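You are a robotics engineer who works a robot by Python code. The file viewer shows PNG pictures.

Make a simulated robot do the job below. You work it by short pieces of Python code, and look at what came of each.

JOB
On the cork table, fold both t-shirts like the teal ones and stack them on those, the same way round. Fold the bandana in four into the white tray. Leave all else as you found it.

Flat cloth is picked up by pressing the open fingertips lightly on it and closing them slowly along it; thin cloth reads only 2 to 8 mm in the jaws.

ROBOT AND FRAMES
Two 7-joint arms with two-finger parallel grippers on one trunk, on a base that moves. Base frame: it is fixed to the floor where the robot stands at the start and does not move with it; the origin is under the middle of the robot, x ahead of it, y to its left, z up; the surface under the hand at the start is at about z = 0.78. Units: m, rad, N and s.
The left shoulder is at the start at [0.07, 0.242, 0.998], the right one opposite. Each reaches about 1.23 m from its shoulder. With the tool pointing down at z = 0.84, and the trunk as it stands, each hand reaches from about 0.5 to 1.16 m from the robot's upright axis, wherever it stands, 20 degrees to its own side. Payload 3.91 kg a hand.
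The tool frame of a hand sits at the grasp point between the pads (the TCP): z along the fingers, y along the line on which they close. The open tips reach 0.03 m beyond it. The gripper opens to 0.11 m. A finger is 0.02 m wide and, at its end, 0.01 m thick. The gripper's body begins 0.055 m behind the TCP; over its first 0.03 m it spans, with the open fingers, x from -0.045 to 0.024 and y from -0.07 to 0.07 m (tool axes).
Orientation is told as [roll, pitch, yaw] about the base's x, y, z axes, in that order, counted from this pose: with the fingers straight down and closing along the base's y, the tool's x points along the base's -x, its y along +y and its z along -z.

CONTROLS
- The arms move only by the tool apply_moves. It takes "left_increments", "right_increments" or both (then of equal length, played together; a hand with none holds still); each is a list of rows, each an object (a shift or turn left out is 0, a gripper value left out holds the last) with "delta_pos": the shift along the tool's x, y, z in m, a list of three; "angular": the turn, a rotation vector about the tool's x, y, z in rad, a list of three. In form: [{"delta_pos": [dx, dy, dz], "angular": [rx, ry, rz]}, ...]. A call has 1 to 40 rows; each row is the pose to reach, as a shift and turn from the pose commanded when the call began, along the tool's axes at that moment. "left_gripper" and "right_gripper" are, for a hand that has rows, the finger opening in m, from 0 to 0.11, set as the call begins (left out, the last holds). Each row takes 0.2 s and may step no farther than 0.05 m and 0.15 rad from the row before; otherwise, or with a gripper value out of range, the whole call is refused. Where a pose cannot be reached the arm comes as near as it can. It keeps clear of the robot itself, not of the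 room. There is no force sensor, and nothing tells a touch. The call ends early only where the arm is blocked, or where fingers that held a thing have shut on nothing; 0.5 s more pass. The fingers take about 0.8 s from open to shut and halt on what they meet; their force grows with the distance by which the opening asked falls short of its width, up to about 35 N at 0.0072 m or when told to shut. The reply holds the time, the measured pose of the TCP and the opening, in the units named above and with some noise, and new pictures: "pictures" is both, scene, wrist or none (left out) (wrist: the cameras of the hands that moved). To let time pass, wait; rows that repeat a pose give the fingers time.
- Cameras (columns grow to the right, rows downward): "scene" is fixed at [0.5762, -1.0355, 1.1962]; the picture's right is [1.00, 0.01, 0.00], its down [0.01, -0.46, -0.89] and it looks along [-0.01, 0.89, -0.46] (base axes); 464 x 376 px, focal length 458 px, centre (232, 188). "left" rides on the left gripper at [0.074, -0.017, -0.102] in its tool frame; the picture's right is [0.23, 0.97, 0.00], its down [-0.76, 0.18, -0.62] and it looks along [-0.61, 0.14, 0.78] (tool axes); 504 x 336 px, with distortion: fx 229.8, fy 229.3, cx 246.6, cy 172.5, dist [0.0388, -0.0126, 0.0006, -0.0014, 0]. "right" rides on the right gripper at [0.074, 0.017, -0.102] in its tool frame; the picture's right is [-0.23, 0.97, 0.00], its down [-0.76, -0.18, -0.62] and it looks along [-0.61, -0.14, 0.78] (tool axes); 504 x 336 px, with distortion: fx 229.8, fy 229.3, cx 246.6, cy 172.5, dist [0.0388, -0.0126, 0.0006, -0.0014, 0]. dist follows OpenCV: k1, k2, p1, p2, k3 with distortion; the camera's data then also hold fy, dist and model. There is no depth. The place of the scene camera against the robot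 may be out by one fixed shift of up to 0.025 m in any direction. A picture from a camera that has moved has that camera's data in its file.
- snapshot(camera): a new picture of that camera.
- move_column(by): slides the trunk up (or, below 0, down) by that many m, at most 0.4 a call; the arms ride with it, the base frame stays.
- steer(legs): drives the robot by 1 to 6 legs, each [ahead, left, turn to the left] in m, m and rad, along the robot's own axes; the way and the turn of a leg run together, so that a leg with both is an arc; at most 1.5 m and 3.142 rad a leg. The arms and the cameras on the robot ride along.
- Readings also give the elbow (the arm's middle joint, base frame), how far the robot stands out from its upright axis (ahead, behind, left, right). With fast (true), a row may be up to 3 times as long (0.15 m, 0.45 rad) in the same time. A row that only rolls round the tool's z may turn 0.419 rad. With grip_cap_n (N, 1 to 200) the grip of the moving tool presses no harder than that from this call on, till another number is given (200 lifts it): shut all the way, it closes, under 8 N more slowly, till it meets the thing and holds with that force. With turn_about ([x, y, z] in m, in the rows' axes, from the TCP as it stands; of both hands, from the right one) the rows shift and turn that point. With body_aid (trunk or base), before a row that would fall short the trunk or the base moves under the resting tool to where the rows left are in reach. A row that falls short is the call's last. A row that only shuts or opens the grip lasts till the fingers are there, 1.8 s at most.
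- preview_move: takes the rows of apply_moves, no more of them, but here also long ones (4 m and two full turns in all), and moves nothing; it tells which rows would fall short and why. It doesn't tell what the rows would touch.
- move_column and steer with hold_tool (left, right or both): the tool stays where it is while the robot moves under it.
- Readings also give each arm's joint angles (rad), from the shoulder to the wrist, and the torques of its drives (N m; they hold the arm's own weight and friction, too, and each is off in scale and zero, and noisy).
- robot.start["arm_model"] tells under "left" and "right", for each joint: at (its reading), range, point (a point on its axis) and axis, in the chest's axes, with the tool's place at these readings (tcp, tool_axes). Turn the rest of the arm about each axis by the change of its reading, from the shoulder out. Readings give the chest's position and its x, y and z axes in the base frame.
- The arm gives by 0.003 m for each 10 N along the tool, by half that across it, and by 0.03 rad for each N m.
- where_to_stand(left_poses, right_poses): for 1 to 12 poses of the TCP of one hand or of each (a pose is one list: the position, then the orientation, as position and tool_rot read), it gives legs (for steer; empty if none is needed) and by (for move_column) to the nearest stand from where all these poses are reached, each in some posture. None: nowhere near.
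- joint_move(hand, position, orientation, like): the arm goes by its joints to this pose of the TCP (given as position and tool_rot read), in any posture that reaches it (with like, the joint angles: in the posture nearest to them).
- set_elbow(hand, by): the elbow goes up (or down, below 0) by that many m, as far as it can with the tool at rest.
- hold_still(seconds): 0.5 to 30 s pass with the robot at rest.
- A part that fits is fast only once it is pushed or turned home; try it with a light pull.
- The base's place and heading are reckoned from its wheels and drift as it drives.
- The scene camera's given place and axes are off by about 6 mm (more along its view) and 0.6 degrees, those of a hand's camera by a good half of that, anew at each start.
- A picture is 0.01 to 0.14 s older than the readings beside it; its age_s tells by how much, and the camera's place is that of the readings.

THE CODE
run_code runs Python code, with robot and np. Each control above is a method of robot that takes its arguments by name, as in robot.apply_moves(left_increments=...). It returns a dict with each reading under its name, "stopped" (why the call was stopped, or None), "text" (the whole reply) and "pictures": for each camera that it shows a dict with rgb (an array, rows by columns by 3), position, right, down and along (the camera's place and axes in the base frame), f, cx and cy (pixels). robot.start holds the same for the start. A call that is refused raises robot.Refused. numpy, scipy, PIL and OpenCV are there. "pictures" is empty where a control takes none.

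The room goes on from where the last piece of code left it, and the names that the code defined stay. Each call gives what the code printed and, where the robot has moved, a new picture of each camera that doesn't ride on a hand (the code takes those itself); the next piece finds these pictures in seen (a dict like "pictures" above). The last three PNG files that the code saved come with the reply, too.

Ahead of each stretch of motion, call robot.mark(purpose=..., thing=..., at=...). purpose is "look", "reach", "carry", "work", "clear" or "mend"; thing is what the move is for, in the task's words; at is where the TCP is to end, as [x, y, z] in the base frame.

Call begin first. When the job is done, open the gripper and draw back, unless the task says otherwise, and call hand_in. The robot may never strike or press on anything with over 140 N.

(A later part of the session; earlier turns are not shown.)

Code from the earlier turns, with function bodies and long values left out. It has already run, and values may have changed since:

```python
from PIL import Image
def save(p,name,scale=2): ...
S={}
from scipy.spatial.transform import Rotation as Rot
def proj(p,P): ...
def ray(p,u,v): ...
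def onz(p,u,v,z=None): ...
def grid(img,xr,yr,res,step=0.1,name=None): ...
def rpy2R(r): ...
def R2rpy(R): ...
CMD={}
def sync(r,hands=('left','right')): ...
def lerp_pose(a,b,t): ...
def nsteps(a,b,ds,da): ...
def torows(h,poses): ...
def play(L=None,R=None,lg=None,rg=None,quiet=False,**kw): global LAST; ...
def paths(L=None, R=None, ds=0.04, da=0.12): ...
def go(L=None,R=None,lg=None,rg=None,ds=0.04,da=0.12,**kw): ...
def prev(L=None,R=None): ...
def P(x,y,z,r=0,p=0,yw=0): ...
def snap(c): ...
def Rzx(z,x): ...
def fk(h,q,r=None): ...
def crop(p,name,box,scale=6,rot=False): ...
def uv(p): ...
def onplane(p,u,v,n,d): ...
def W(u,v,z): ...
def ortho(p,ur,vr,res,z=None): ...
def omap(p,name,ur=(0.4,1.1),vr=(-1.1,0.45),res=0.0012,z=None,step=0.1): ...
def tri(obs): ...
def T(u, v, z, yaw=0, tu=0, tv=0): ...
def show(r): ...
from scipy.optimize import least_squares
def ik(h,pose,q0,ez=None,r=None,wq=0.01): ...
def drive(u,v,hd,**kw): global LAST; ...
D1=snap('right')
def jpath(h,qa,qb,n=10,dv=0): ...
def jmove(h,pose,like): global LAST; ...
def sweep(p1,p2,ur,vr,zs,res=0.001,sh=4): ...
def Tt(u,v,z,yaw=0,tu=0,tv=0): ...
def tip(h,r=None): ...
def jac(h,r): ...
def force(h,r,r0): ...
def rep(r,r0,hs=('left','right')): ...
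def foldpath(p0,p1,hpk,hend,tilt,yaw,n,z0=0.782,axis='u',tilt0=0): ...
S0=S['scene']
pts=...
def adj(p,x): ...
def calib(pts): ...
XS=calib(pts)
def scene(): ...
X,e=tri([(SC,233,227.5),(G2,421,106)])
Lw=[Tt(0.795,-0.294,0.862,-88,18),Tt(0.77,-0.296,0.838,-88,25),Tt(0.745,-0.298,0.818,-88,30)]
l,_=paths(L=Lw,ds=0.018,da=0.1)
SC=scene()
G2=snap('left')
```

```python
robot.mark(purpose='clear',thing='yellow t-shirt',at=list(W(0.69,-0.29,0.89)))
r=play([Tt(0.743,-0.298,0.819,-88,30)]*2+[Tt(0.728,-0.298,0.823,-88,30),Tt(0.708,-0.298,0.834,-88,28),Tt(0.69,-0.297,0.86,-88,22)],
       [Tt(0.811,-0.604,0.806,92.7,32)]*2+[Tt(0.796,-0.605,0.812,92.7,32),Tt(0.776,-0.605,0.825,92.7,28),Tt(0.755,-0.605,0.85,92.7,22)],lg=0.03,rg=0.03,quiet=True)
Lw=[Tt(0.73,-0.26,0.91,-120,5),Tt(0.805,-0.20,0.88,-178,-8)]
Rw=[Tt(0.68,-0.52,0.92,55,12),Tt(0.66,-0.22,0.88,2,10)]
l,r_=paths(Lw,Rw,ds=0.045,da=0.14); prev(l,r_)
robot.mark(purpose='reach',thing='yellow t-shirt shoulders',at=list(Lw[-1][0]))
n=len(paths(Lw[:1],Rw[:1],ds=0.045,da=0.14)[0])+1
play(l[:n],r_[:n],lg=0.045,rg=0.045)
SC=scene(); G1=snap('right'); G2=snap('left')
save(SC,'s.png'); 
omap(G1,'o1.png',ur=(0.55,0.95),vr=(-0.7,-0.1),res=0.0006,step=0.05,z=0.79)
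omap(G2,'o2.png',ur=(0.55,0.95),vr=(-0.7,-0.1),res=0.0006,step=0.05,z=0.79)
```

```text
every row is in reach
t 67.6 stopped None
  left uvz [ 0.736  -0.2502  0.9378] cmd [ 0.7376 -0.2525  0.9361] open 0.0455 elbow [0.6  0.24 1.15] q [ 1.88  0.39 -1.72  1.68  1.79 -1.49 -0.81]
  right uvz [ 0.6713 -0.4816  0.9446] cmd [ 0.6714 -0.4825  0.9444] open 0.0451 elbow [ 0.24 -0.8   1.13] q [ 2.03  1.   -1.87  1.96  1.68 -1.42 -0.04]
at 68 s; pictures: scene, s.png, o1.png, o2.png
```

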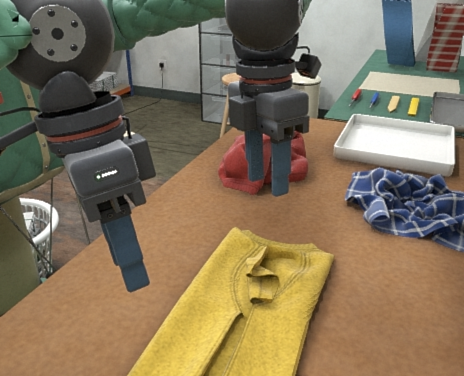

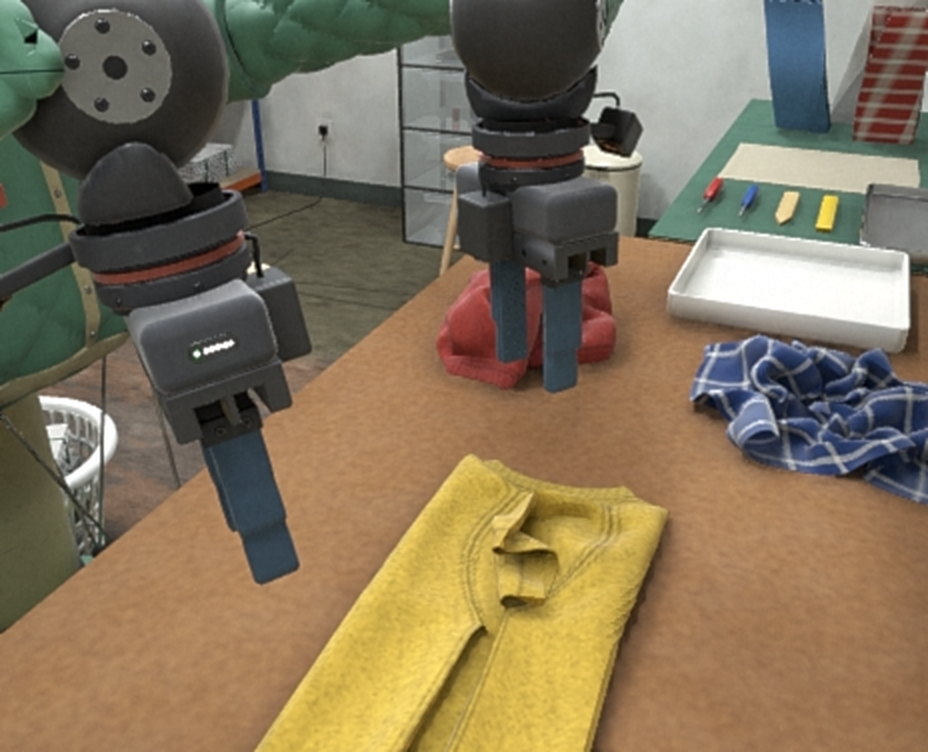

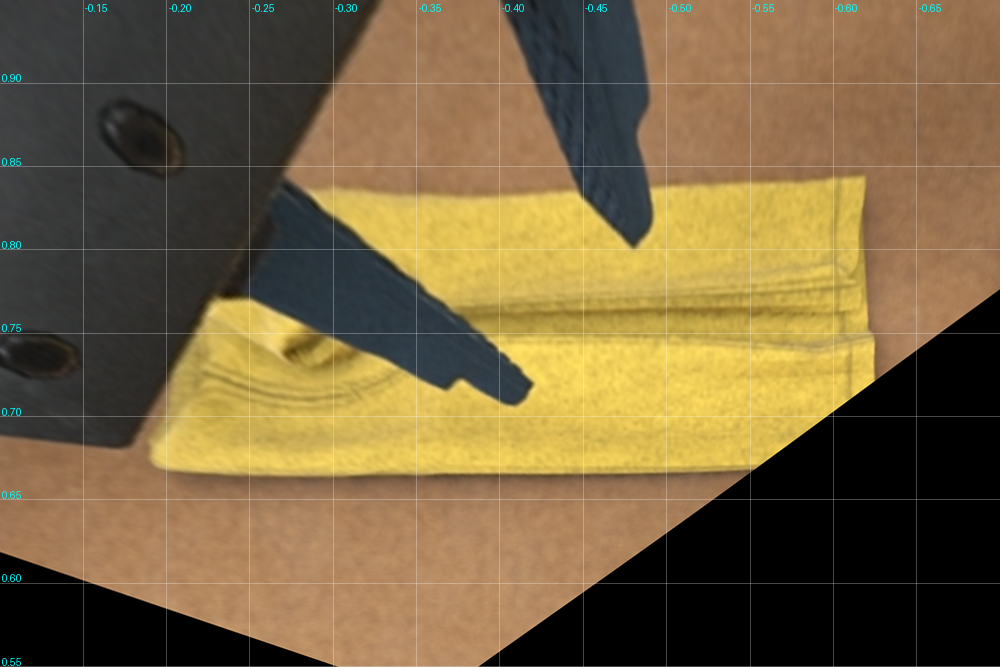

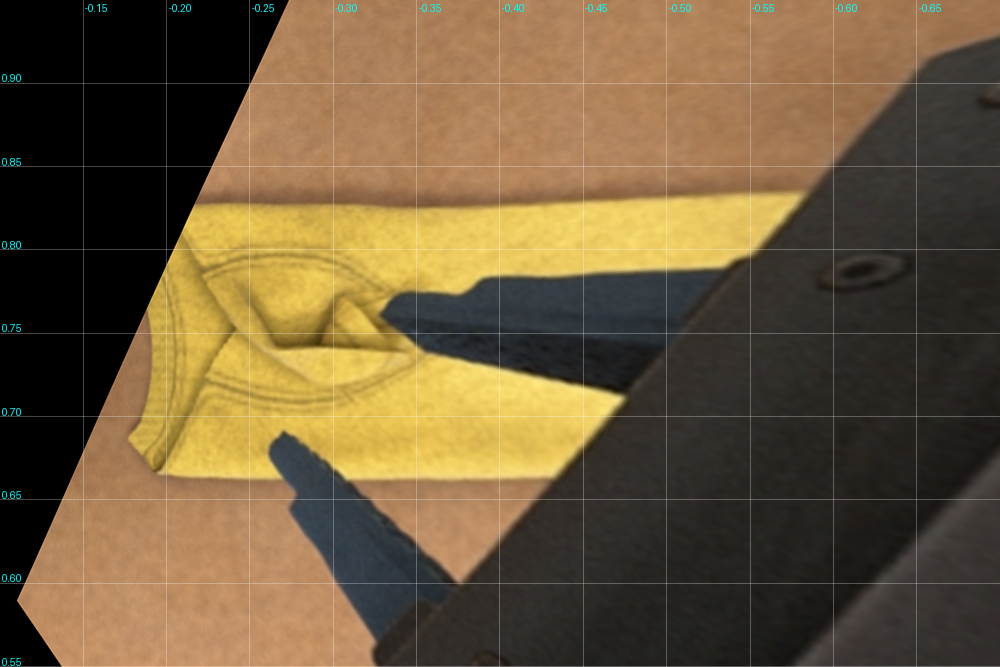

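```python
play(l[n:],r_[n:])
keep=dict(CMD)
r=drive(-0.02,-0.16,-22,hold_tool='both')
SC=scene(); G1=snap('right'); G2=snap('left')
save(SC,'s.png'); 
omap(G1,'o1.png',ur=(0.6,0.9),vr=(-0.45,-0.1),res=0.0004,step=0.02,z=0.79)
omap(G2,'o2.png',ur=(0.6,0.9),vr=(-0.45,-0.1),res=0.0004,step=0.02,z=0.79)
```

```text
t 70.2 stopped None
  left uvz [ 0.8086 -0.1984  0.9108] cmd [ 0.8092 -0.2     0.9097] open 0.0455 elbow [0.61 0.26 1.09] q [ 1.76  0.42 -1.64  1.48  1.86 -1.63 -1.9 ]
  right uvz [ 0.6553 -0.2197  0.9089] cmd [ 0.6548 -0.22    0.9095] open 0.0451 elbow [ 0.4  -0.66  1.18] q [ 2.    0.59 -1.86  2.02  1.7  -1.32  1.2 ]
leg [0.02120356242356359, -0.0760697367324013, -0.2332182246175334]
t 72.8 stopped None
  left uvz [ 0.8076 -0.1972  0.9101] cmd [ 0.8076 -0.1972  0.9101] open 0.0455 elbow [0.62 0.26 1.08] q [ 1.8   0.87 -1.67  1.72  1.85 -1.66 -1.87]
  right uvz [ 0.6548 -0.2183  0.9081] cmd [ 0.6548 -0.2183  0.9081] open 0.0451 elbow [ 0.4  -0.66  1.2 ] q [ 1.96  0.19 -1.78  1.84  1.73 -1.29  1.2 ]
base [-0.022 -0.163  0.   ] -21.471834634811742 [0.88, 0.27, 0.72, 0.38]
at 73 s; pictures: scene, s.png, o1.png, o2.png
```

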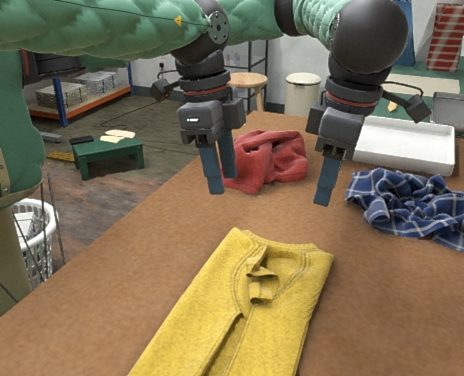

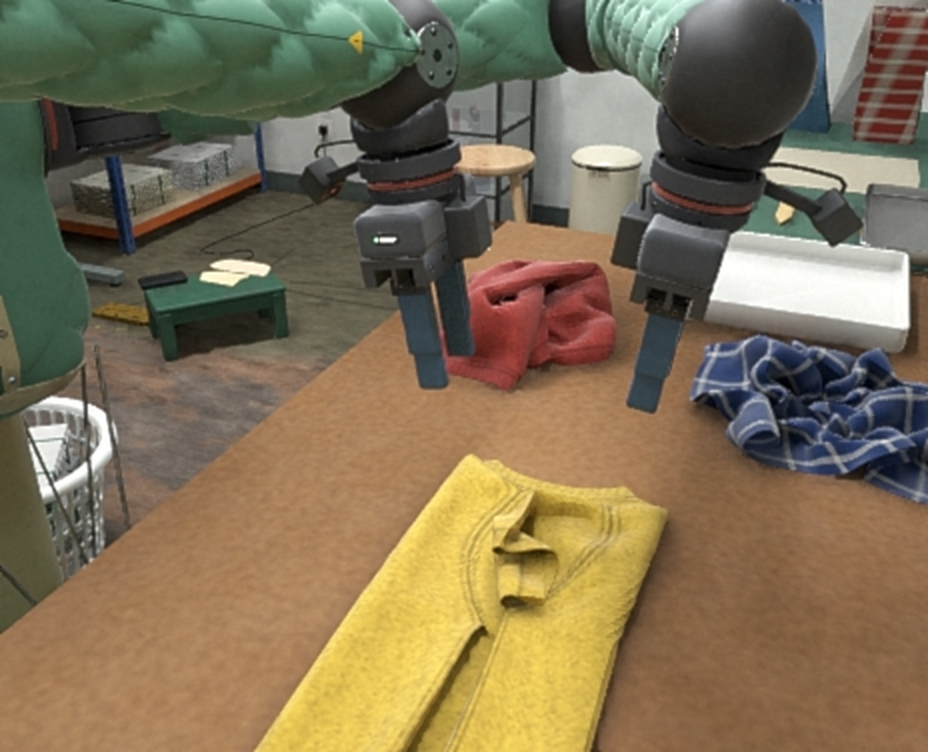

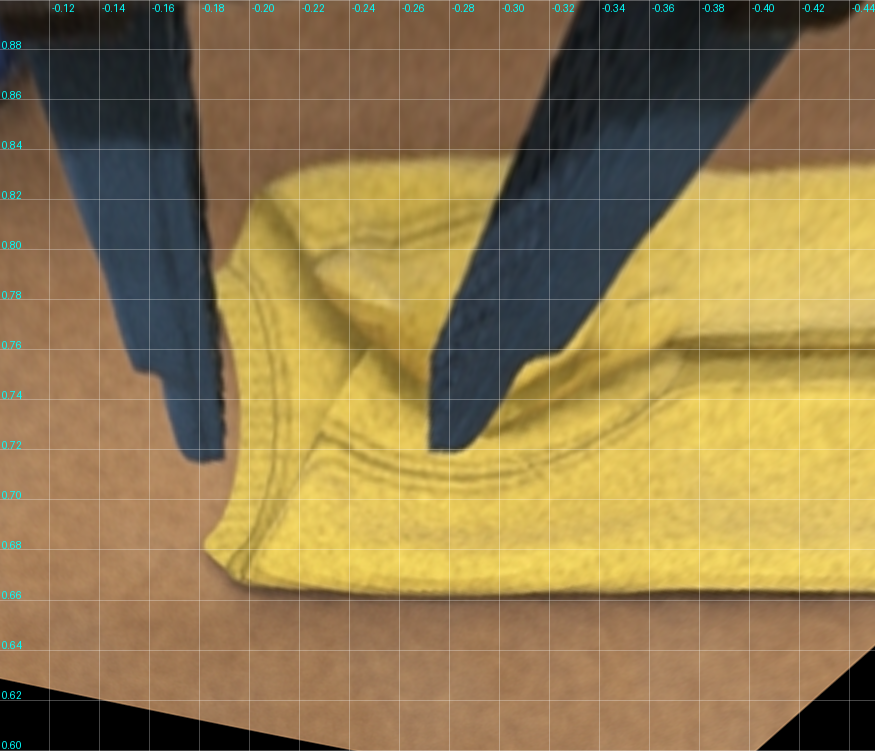

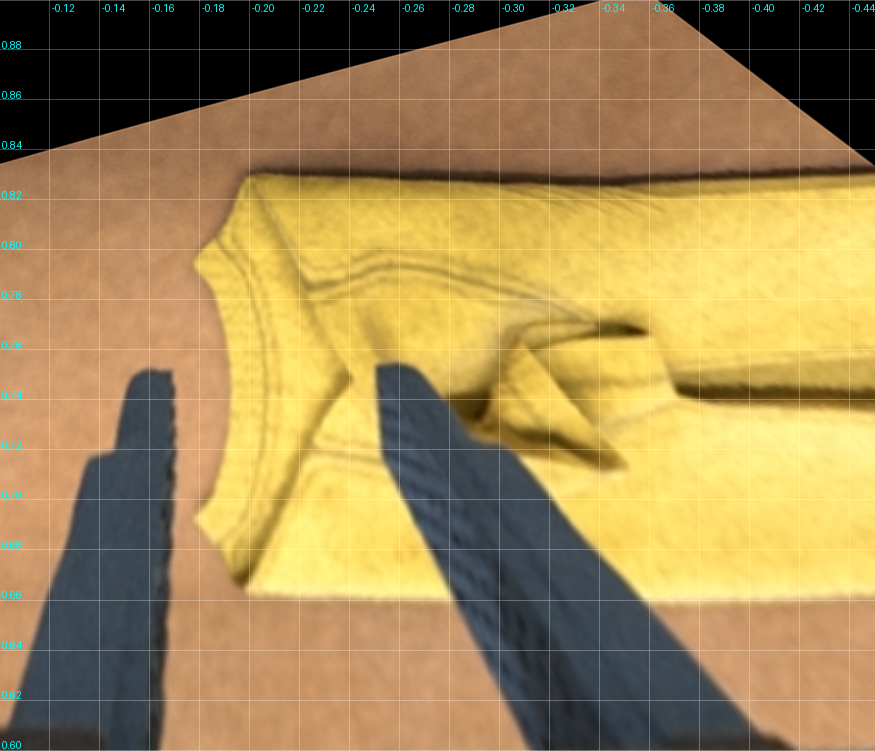

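```python
def press(poseL,poseR,zl,zr,r0,lo=2.5,hi=7.0):
    # poseX(z) -> pose ; go down to z and trim until the force is in [lo,hi]
    for it in range(4):
        r=go([poseL(zl)] if poseL else None,[poseR(zr)] if poseR else None,ds=0.006,quiet=True)
        hs=[h for h,p in (('left',poseL),('right',poseR)) if p]
        rep(r,r0,hs); ok=True
        for h in hs:
            F=force(h,r,r0)[2]; d=0
            if F<1.2: d=-0.002
            elif F<lo: d=-0.001
            elif F>hi+3: d=0.0003*(F-5)
            if d: ok=False
            if h=='left': zl+=d
            else: zr+=d
        if ok or r['stopped']: break
    return zl,zr
gl=(0.816,-0.211); gr=(0.676,-0.208)
fl=lambda z,s=0: Tt(gl[0],gl[1]-s,z,-178,-5,-3)
fr=lambda z,s=0: Tt(gr[0],gr[1]-s,z,2,5,-3)
l,r_=paths([fl(0.82),fl(0.796)],[fr(0.82),fr(0.796)],ds=[0.03,0.012]); prev(l,r_)
robot.mark(purpose='reach',thing='yellow t-shirt shoulders',at=list(fl(0.785)[0]))
r0=play(l,r_,lg=0.05,rg=0.05,quiet=True); rep(r0,r0)
zl,zr=press(fl,fr,0.782,0.784,r0)
G1=snap('right'); G2=snap('left')
crop(G1,'r.png',(150,60,360,200),5); crop(G2,'l.png',(150,60,360,200),5)
```

```text
every row is in reach
left tip [ 0.8153 -0.2124  0.7964] lag [-0.7 -1.4  0.4] F [ 0.  0. -0.] open 0.0504 [39.8 -2.4 14.1 -3. ]
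right tip [ 0.6751 -0.2107  0.7967] lag [-0.9 -2.7  0.7] F [ 0.  0. -0.] open 0.0504 [49.3  4.4 17.6 -5.1]
left tip [ 0.815  -0.2129  0.7836] lag [-1.  -1.9  1.6] F [ 1.9 -2.   0.6] open 0.0504 [38.8 -1.6 13.4 -2.3]
right tip [ 0.6746 -0.2102  0.7855] lag [-1.4 -2.2  1.5] F [-0.7  0.3  1.6] open 0.0504 [48.3  4.6 16.9 -5.3]
left tip [ 0.8153 -0.2132  0.7828] lag [-0.7 -2.2  2.8] F [ 0.5 -1.5  3.5] open 0.0504 [36.7 -1.4 12.5 -2.9]
right tip [ 0.6748 -0.2102  0.7846] lag [-1.2 -2.2  1.6] F [-1.8 -0.5  3.4] open 0.0504 [47.6  4.  16.1 -5.5]
at 76 s; pictures: scene, r.png, l.png
```

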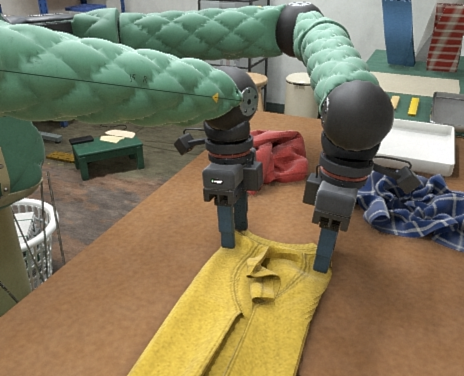

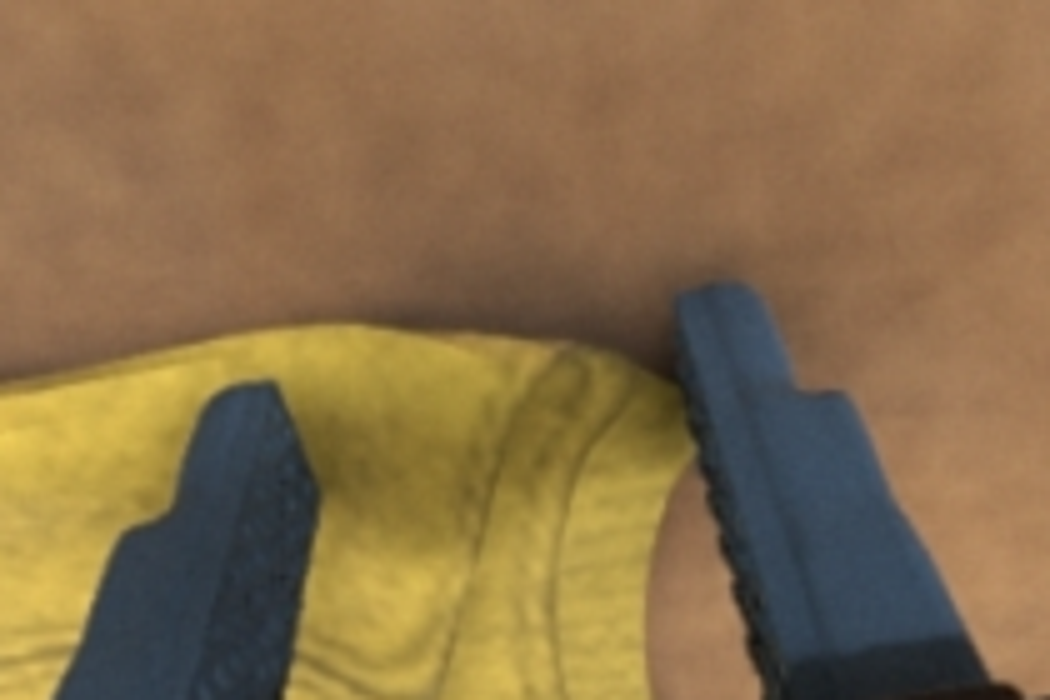

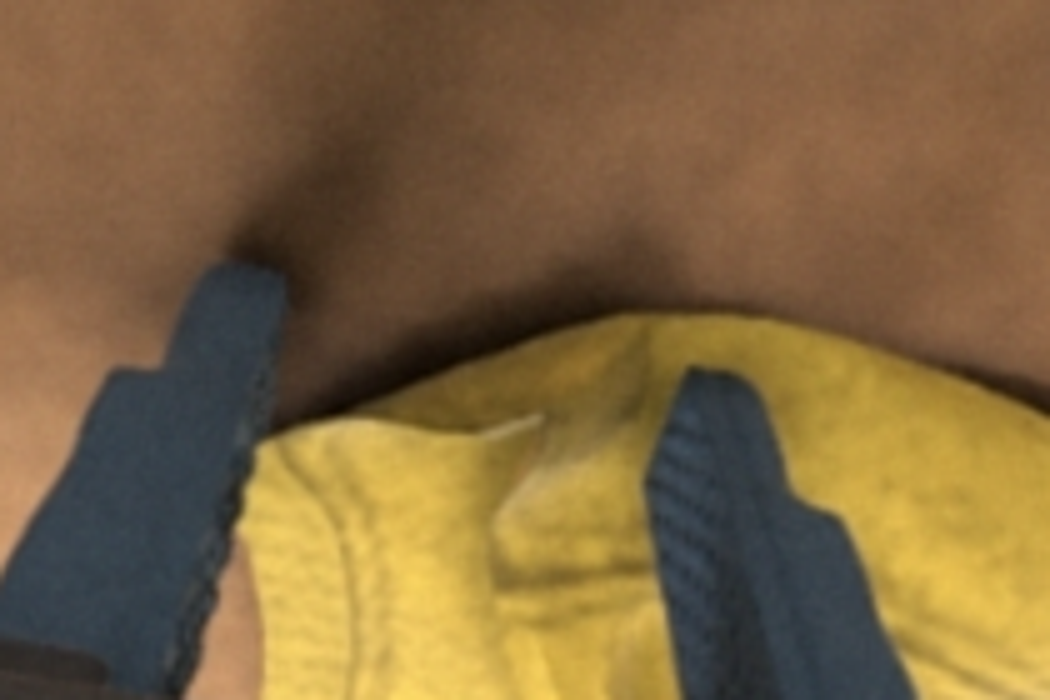

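```python
def pinch(fl,fr,zl,zr,op0,ops=(0.033,0.017),k=0.85):
    for op in ops:
        s=(op0-op)/2*k
        r=go([fl(zl,s)] if fl else None,[fr(zr,s)] if fr else None,lg=op,rg=op,quiet=True)
    s=(op0-0.004)/2*k
    r=play([fl(zl,s)]*2 if fl else None,[fr(zr,s)]*2 if fr else None,lg=0,rg=0,quiet=True)
    print('open',r['left_opening'],r['right_opening'],r['stopped'])
    return s
s=pinch(fl,fr,zl,zr,0.05)
def foldpath2(p0,p1,hpk,hend,yaw,n,t0,t1,z0=0.783):
    p0=np.array(p0,float); p1=np.array(p1,float); out=[]; t0=np.array(t0,float); t1=np.array(t1,float)
    for i in range(1,n+1):
        t=i/n; ph=np.pi*t
        a=0.65*(1-np.cos(ph))/2+0.35*t
        h=hpk*np.sin(ph)+hend*a
        tl=t0+(t1-t0)*(1-np.cos(ph))/2
        q=p0+(p1-p0)*a
        y=yaw if np.isscalar(yaw) else yaw[0]+(yaw[1]-yaw[0])*a
        out.append(Tt(q[0],q[1],z0+h,y,tl[0],tl[1]))
    return out
Lp=foldpath2((gl[0],gl[1]-s),(0.828,-0.580),0.135,0.034,-178,20,(-5,-3),(-5,28))
Rp=foldpath2((gr[0],gr[1]-s),(0.688,-0.586),0.135,0.034,2,20,(5,-3),(5,28))
prev(Lp,Rp)
robot.mark(purpose='work',thing='yellow t-shirt: fold in half',at=list(Lp[-1][0]))
play(Lp[:6],Rp[:6])
SC=scene(); G1=snap('right'); G2=snap('left')
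save(SC,'s.png'); save(G1,'r.png'); save(G2,'l.png')
```

```text
open 0.0038 0.0042 None
every row is in reach
t 80.6 stopped None
  left uvz [ 0.8203 -0.3177  0.931 ] cmd [ 0.8215 -0.3158  0.9302] open 0.0038 elbow [0.66 0.15 1.11] q [ 1.82  0.64 -1.69  1.56  1.82 -1.68 -1.8 ]
  right uvz [ 0.6745 -0.3176  0.9312] cmd [ 0.6763 -0.315   0.9302] open 0.0038 elbow [ 0.36 -0.73  1.18] q [ 1.94  0.34 -1.76  1.79  1.84 -1.34  0.99]
at 81 s; pictures: scene, s.png, r.png, l.png
```

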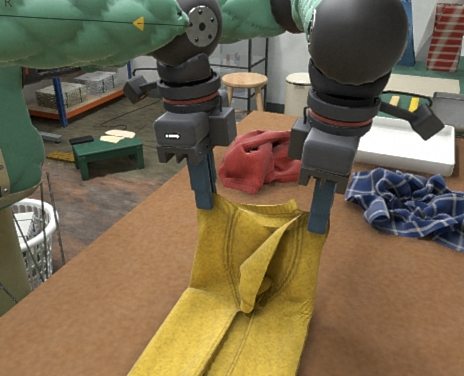

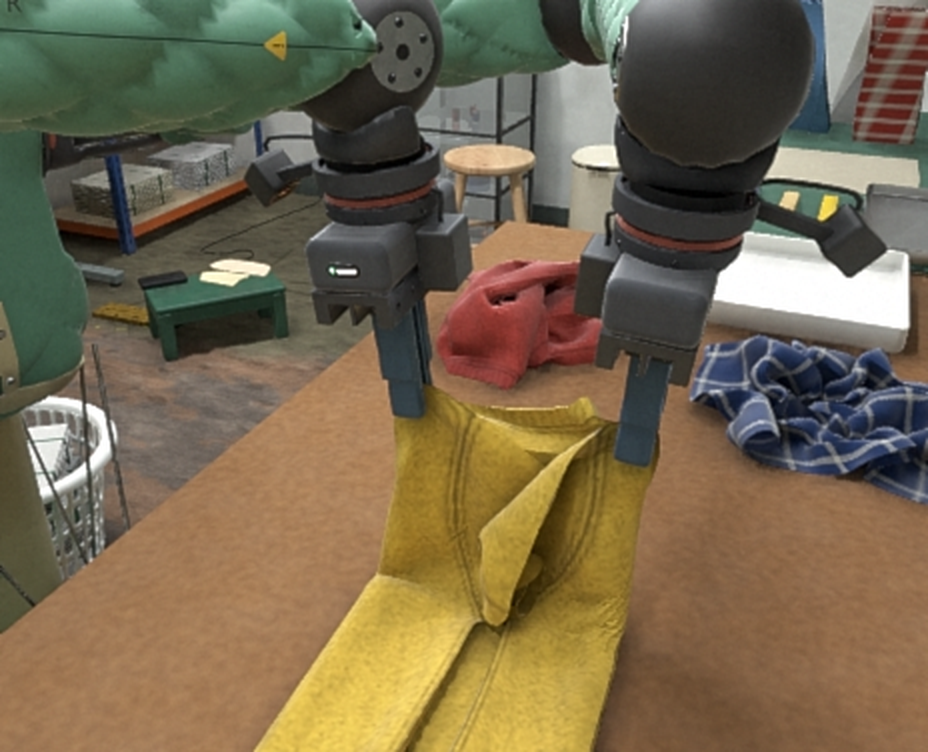

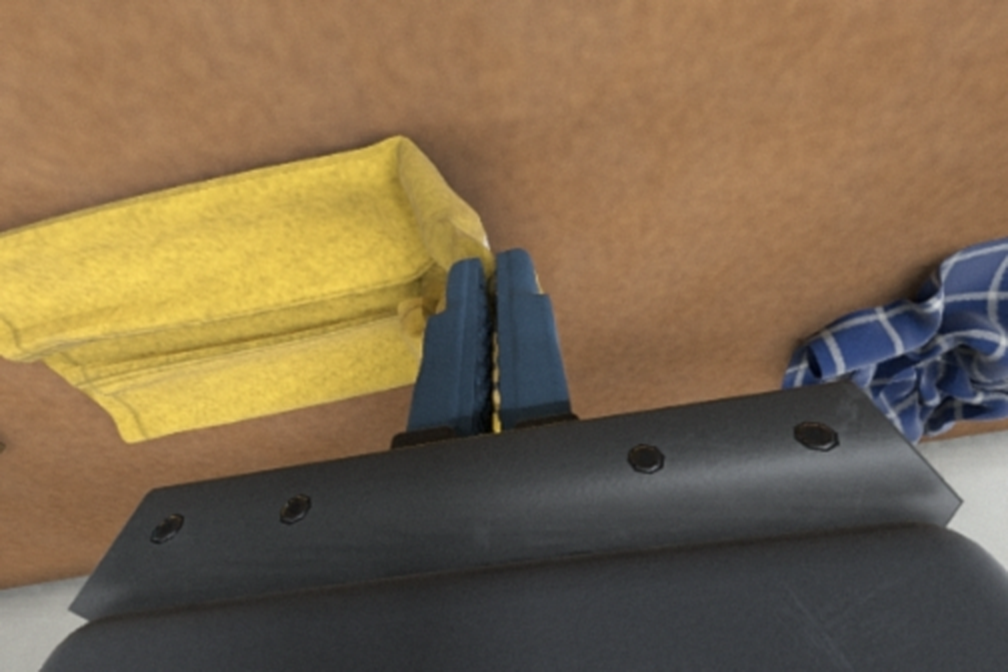

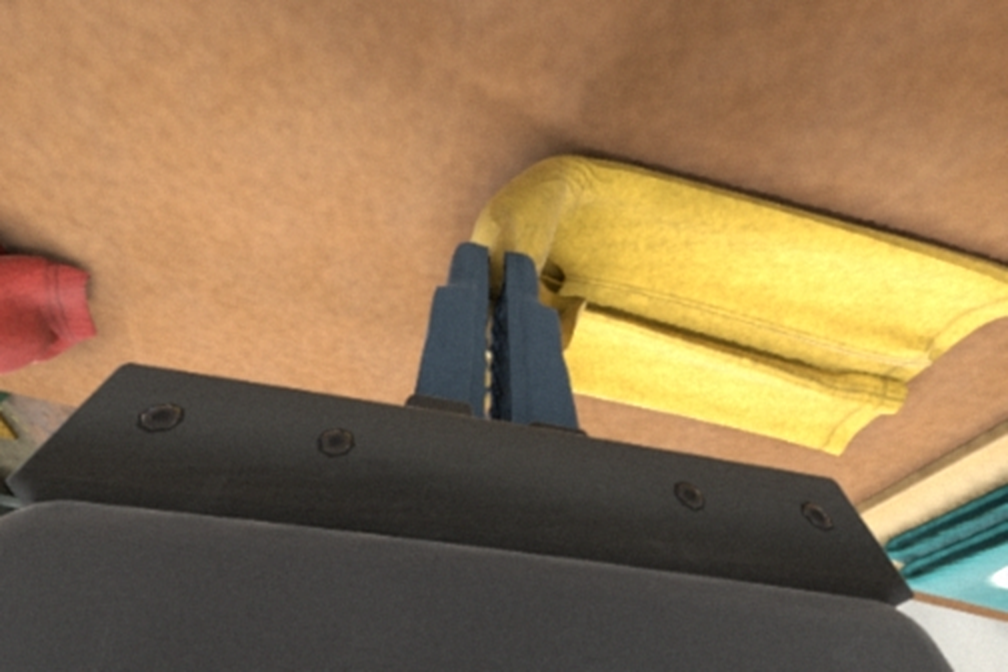

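```python
play(Lp[6:],Rp[6:])
SC=scene(); G1=snap('right'); G2=snap('left')
save(G1,'r.png'); save(G2,'l.png')
a=omap(G1,None,ur=(0.6,0.9),vr=(-0.7,-0.35),res=0.0006,step=0.02,z=0.795)
b=omap(G2,None,ur=(0.6,0.9),vr=(-0.7,-0.35),res=0.0006,step=0.02,z=0.795)
def hcat(ims,name):
    w=sum(i.width for i in ims); h=max(i.height for i in ims); o=Image.new('RGB',(w,h)); x=0
    for i in ims: o.paste(i,(x,0)); x+=i.width
    o.save(name)
hcat([a,b],'o.png')
```

```text
t 85.1 stopped None
  left uvz [ 0.8294 -0.5984  0.8434] cmd [ 0.8305 -0.5941  0.8434] open 0.0038 elbow [ 0.59 -0.25  1.07] q [ 1.74 -0.12 -1.98  0.69  1.87 -1.91 -2.  ]
  right uvz [ 0.6845 -0.6028  0.8427] cmd [ 0.6855 -0.6001  0.8434] open 0.0038 elbow [ 0.2  -0.89  1.04] q [ 1.68  0.78 -1.68  1.67  2.03 -1.22  0.39]
at 85 s; pictures: scene, r.png, l.png, o.png
```

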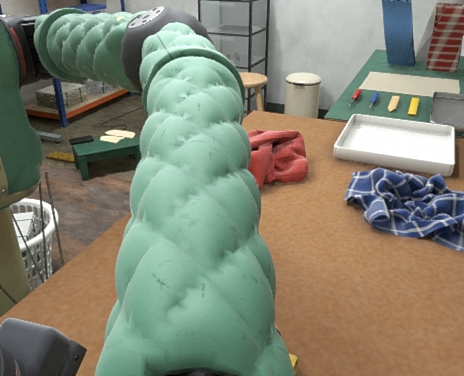

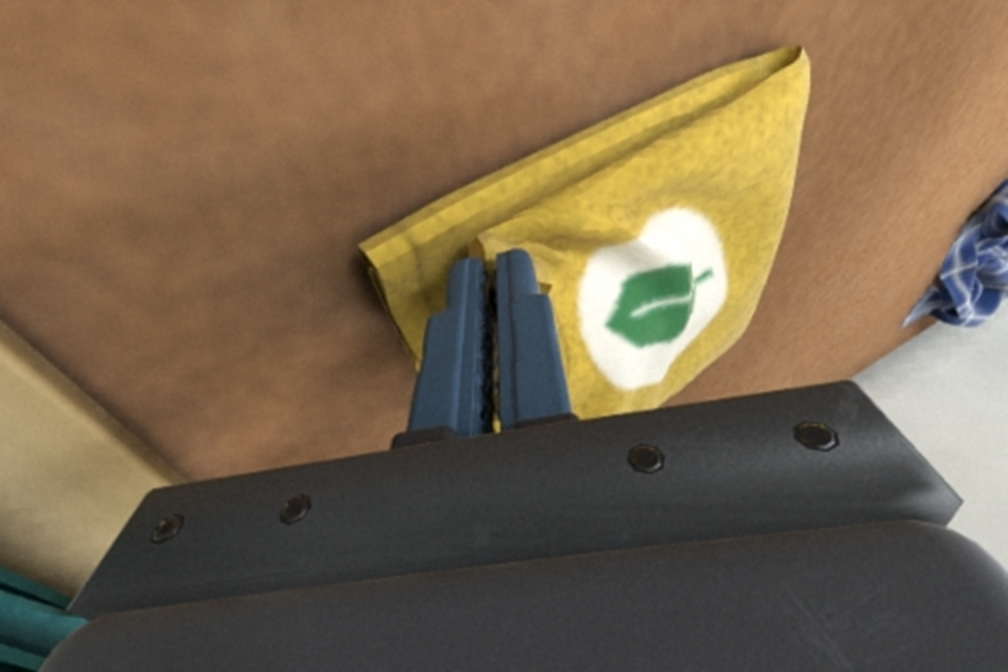

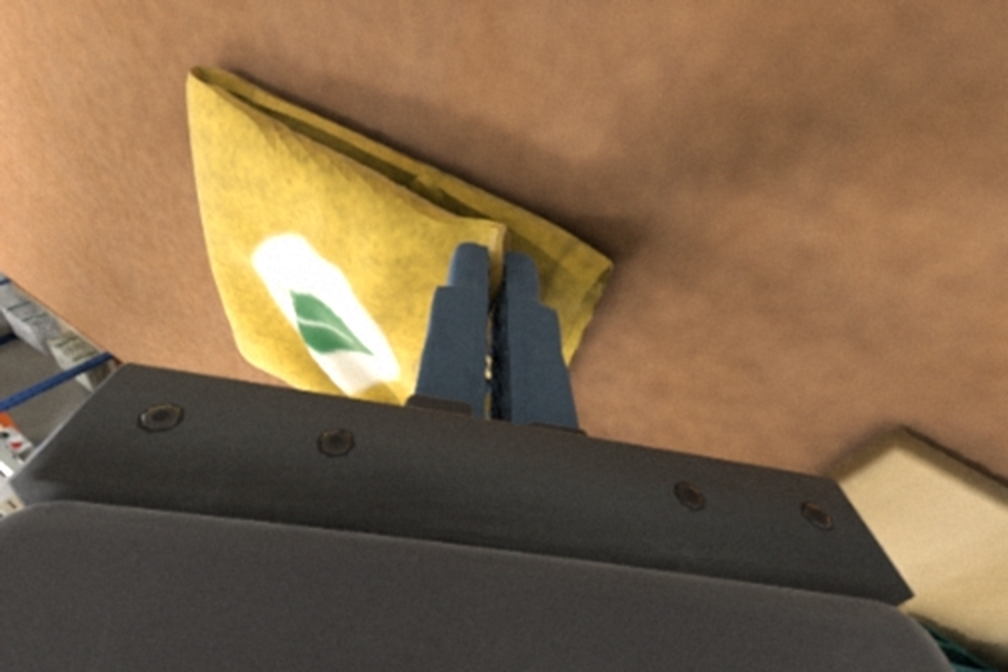

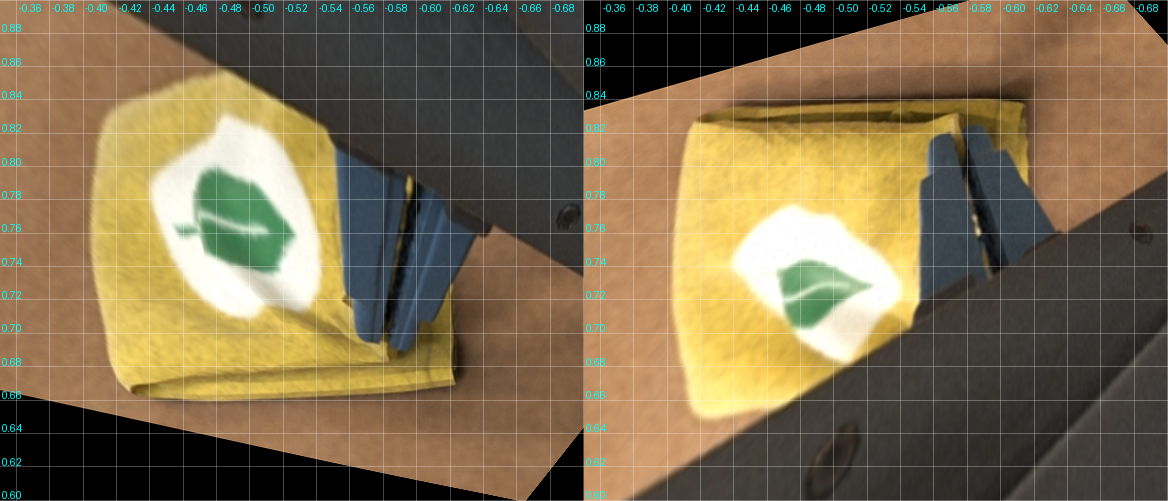

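```python
robot.mark(purpose='clear',thing='yellow t-shirt',at=list(W(0.828,-0.63,0.89)))
mk=lambda u,v,z,tv,L: Tt(u,v,z,-178 if L else 2,-5 if L else 5,tv)
seq=[(0,0.815,28),(0,0.813,28),(-0.014,0.814,28),(-0.032,0.822,24),(-0.046,0.84,16),(-0.046,0.86,8),(-0.036,0.865,2)]
Lp=[mk(0.828,-0.581+a,z,t,1) for a,z,t in seq]; Rp=[mk(0.686,-0.587+a,z,t,0) for a,z,t in seq]
play(Lp,Rp,lg=0.035,rg=0.035)
SC=scene(); G1=snap('right'); G2=snap('left')
save(G1,'r.png'); save(G2,'l.png')
a=omap(G1,None,ur=(0.6,0.9),vr=(-0.7,-0.35),res=0.0006,step=0.02,z=0.795)
b=omap(G2,None,ur=(0.6,0.9),vr=(-0.7,-0.35),res=0.0006,step=0.02,z=0.795)
hcat([a,b],'o.png')
```

```text
t 87.8 stopped None
  left uvz [ 0.8294 -0.6197  0.8948] cmd [ 0.8306 -0.618   0.8949] open 0.0347 elbow [ 0.63 -0.16  1.11] q [ 1.79  0.05 -1.8   0.92  1.93 -1.58 -1.9 ]
  right uvz [ 0.682  -0.6256  0.8951] cmd [ 0.6834 -0.624   0.8949] open 0.035 elbow [ 0.22 -0.87  1.11] q [ 1.85  0.72 -1.77  1.72  1.74 -1.42  0.56]
at 88 s; pictures: scene, r.png, l.png, o.png
```

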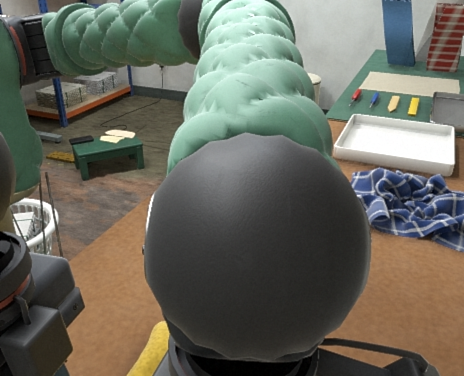

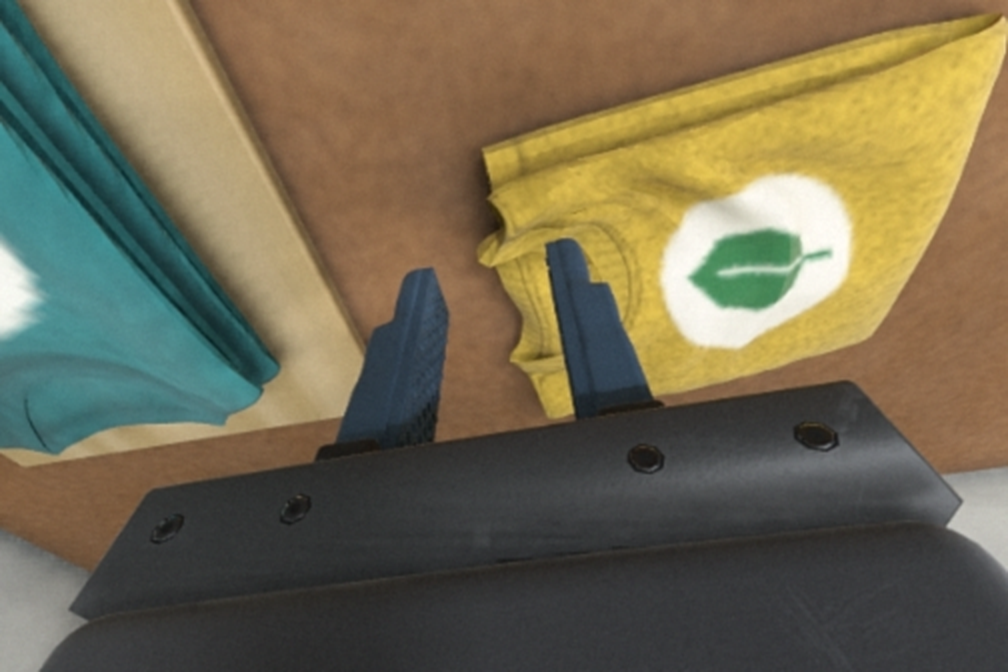

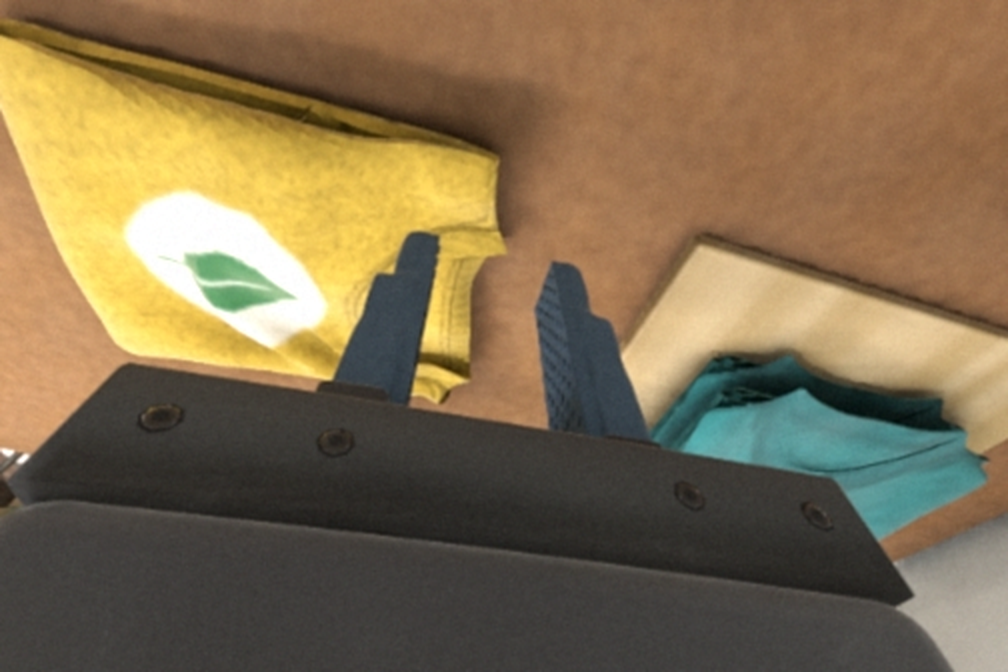

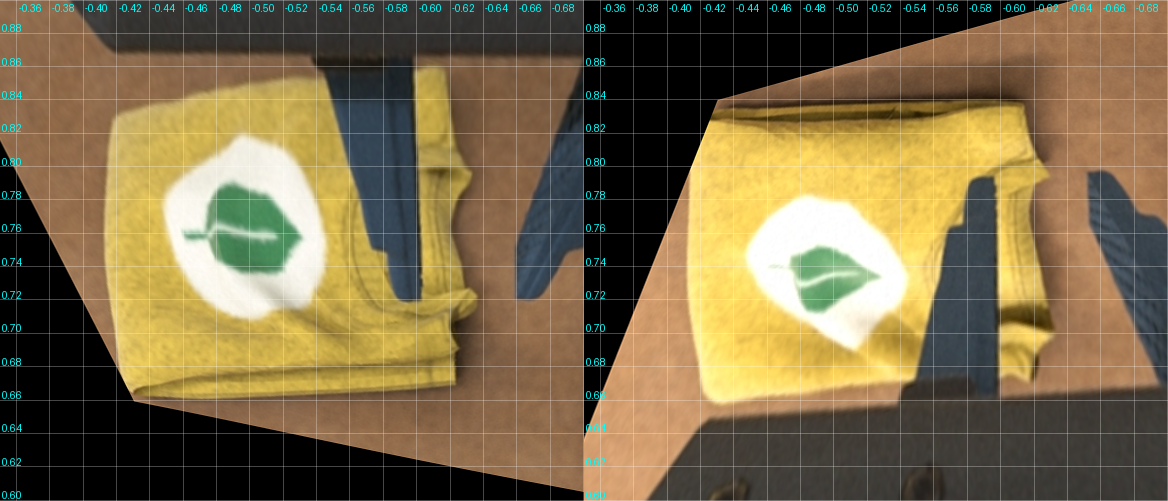

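```python
print('board far-left', uv(onz(G2,350.5,117.5,0.793)), uv(onz(G1,190,207,0.793)))
X,e=tri([(G1,112,211.5),(G2,402,195.5)]); print('teal neck left',uv(X),e)
X,e=tri([(G1,27,226),(G2,482,216)]); print('teal neck right',uv(X),e)
X,e=tri([(G1,345,138),(G2,148,148.5)]); print('leaf tip',uv(X),e)
a=omap(G1,None,ur=(0.5,0.9),vr=(-1.0,-0.65),res=0.0006,step=0.02,z=0.835)
b=omap(D1,None,ur=(0.5,0.9),vr=(-1.0,-0.65),res=0.0006,step=0.02,z=0.835)
hcat([a,b],'o.png')
gl=(0.823,-0.596); gr=(0.693,-0.601)
fl=lambda z,s=0: Tt(gl[0],gl[1]+s,z,-178,-7,4)
fr=lambda z,s=0: Tt(gr[0],gr[1]+s,z,2,5,4)
l,r_=paths([fl(0.83),fl(0.803)],[fr(0.83),fr(0.803)],ds=[0.03,0.012]); prev(l,r_)
robot.mark(purpose='reach',thing='folded yellow t-shirt',at=list(fl(0.787)[0]))
r0=play(l,r_,lg=0.05,rg=0.05,quiet=True); rep(r0,r0)
zl,zr=press(fl,fr,0.782,0.784,r0)
G1=snap('right'); G2=snap('left')
crop(G1,'r.png',(150,60,360,200),5); crop(G2,'l.png',(150,60,360,200),5)
```

```text
board far-left [ 0.82850847 -0.71362056  0.793     ] [ 0.82787781 -0.72639515  0.793     ]
teal neck left [ 0.77719459 -0.79360508  0.82336085] [array([ 0.1, -0.1]), array([0.1, 0.1])]
teal neck right [ 0.77520144 -0.89255969  0.82352051] [array([ 1.2, -0.9]), array([1.3, 1. ])]
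leaf tip [ 0.74678003 -0.53427018  0.8082937 ] [array([1.1, 0. ]), array([ 1.1, -0. ])]
every row is in reach
left tip [ 0.8216 -0.5971  0.8024] lag [-1.4 -1.1 -0.6] F [ 0.  0. -0.] open 0.0497 [54.4  2.1 10.5 -5.1]
right tip [ 0.6927 -0.6033  0.8026] lag [-0.3 -2.3 -0.4] F [ 0.  0. -0.] open 0.05 [49.1 -1.9 19.2 -3.6]
left tip [ 0.8217 -0.5966  0.7849] lag [-1.3 -0.6  2.9] F [-0.2  2.4  7.1] open 0.0497 [48.3  0.5  8.6 -4. ]
right tip [ 0.6923 -0.603   0.7865] lag [-0.7 -2.   2.5] F [1.  0.4 5.4] open 0.05 [44.9 -1.5 16.2 -3.1]
at 91 s; pictures: scene, o.png, r.png, l.png
```

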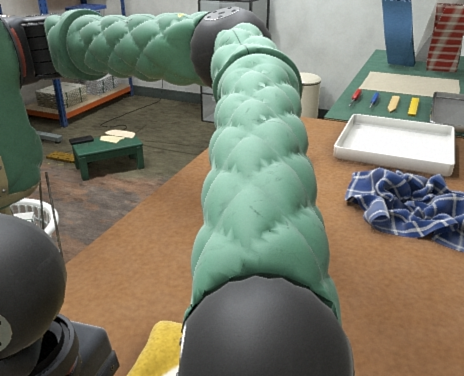

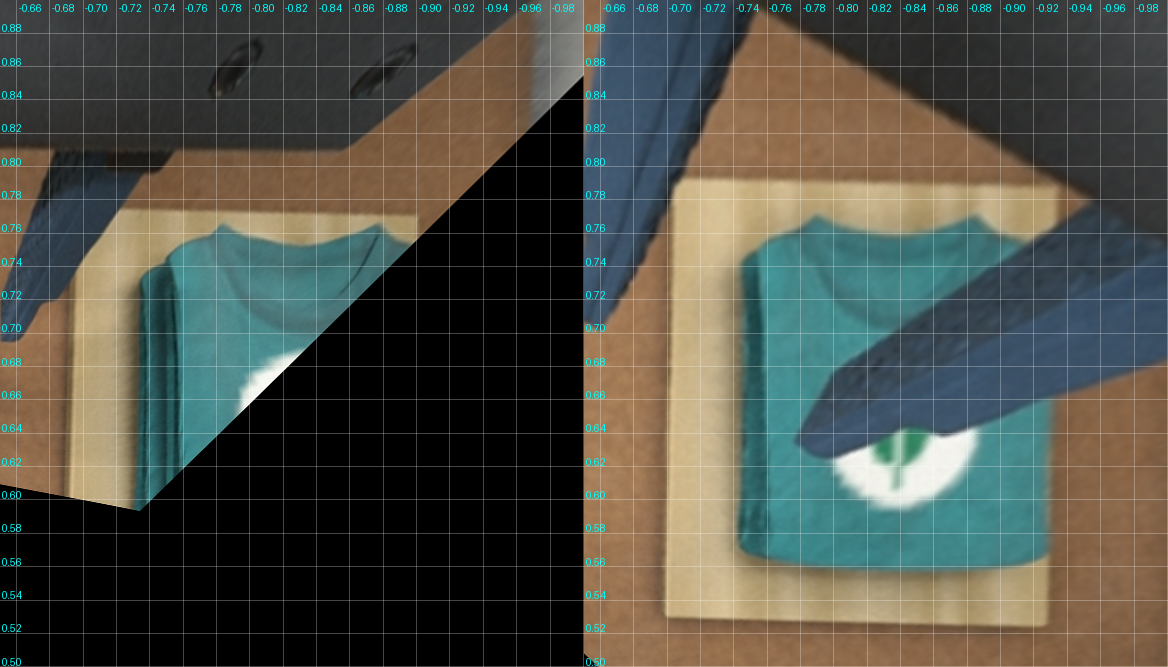

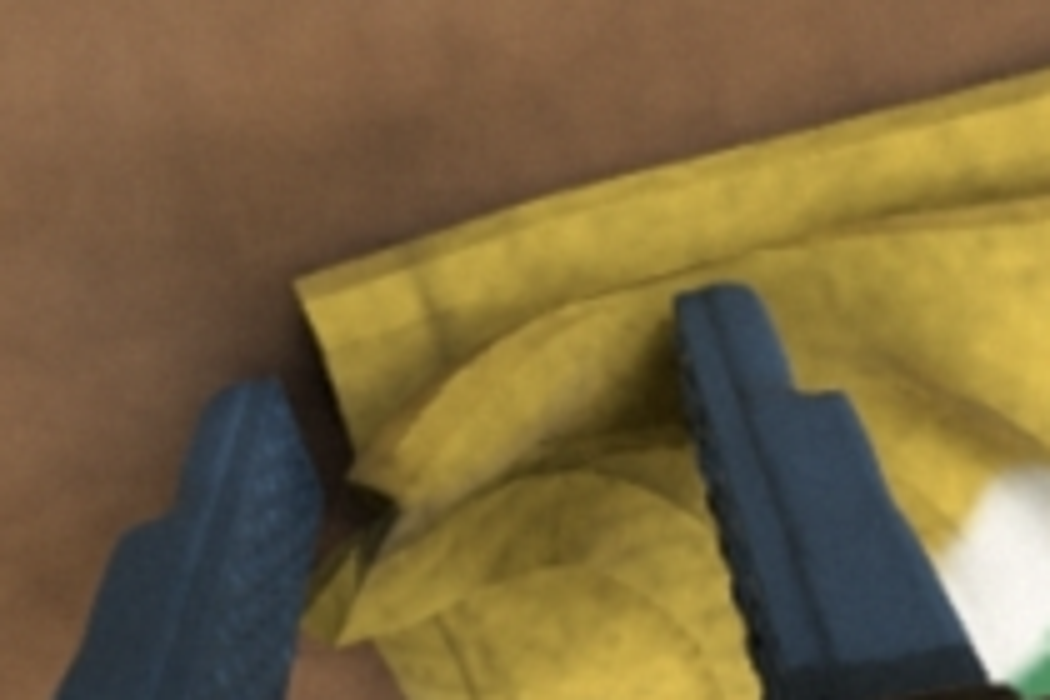

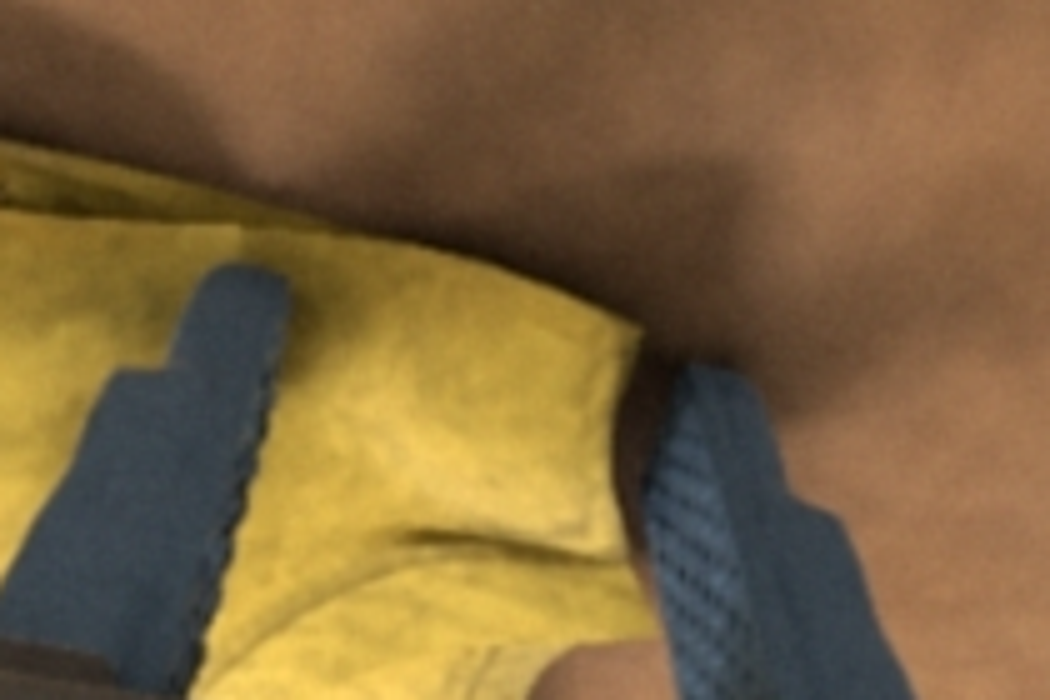

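```python
s=pinch(fl,fr,zl+0.0005,zr,0.05,ops=(0.035,0.02))
def pair(m,z,psi,half,tout=(7,5),tfw=0,yaw0=(-178,2)):
    # two hands on a line through m; psi (deg) direction from right to left hand (0 = +u). tfw: fingers lean toward the line's left normal
    a=np.radians(psi); e=np.array([np.cos(a),np.sin(a)]); n=np.array([-e[1],e[0]])
    tl=-tout[0]*e+tfw*n; tr=tout[1]*e+tfw*n
    pl=np.array(m)+half*e; pr=np.array(m)-half*e
    return Tt(pl[0],pl[1],z,yaw0[0]+psi-2,tl[0],tl[1]),Tt(pr[0],pr[1],z,yaw0[1]+psi-2,tr[0],tr[1])
m0=np.array([0.758,-0.5985+s])
wp=[pair(m0+[0,0.008],0.81,2.2,0.065,tfw=2),pair(m0+[0,0.04],0.87,2.2,0.066,tfw=0),pair(m0+[0,0.08],0.95,2.2,0.066,tfw=0)]
l,r_=paths([w[0] for w in wp],[w[1] for w in wp],ds=[0.012,0.02,0.025]); prev(l,r_)
robot.mark(purpose='carry',thing='folded yellow t-shirt',at=list(W(0.72,-0.84,0.88)))
play(l,r_)
SC=scene(); G1=snap('right'); G2=snap('left')
save(SC,'s.png');save(G1,'r.png'); save(G2,'l.png')
```

```text
open 0.0073 0.0066 None
every row is in reach
t 97.1 stopped None
  left uvz [ 0.8254 -0.4974  0.9803] cmd [ 0.8276 -0.4963  0.9798] open 0.0073 elbow [ 0.65 -0.03  1.16] q [ 1.9   0.3  -1.77  1.21  2.   -1.62 -1.84]
  right uvz [ 0.6872 -0.5034  0.9808] cmd [ 0.6894 -0.5016  0.9799] open 0.0063 elbow [ 0.27 -0.82  1.17] q [ 1.95  0.57 -1.73  1.73  1.83 -1.5   0.72]
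at 97 s; pictures: scene, s.png, r.png, l.png
```

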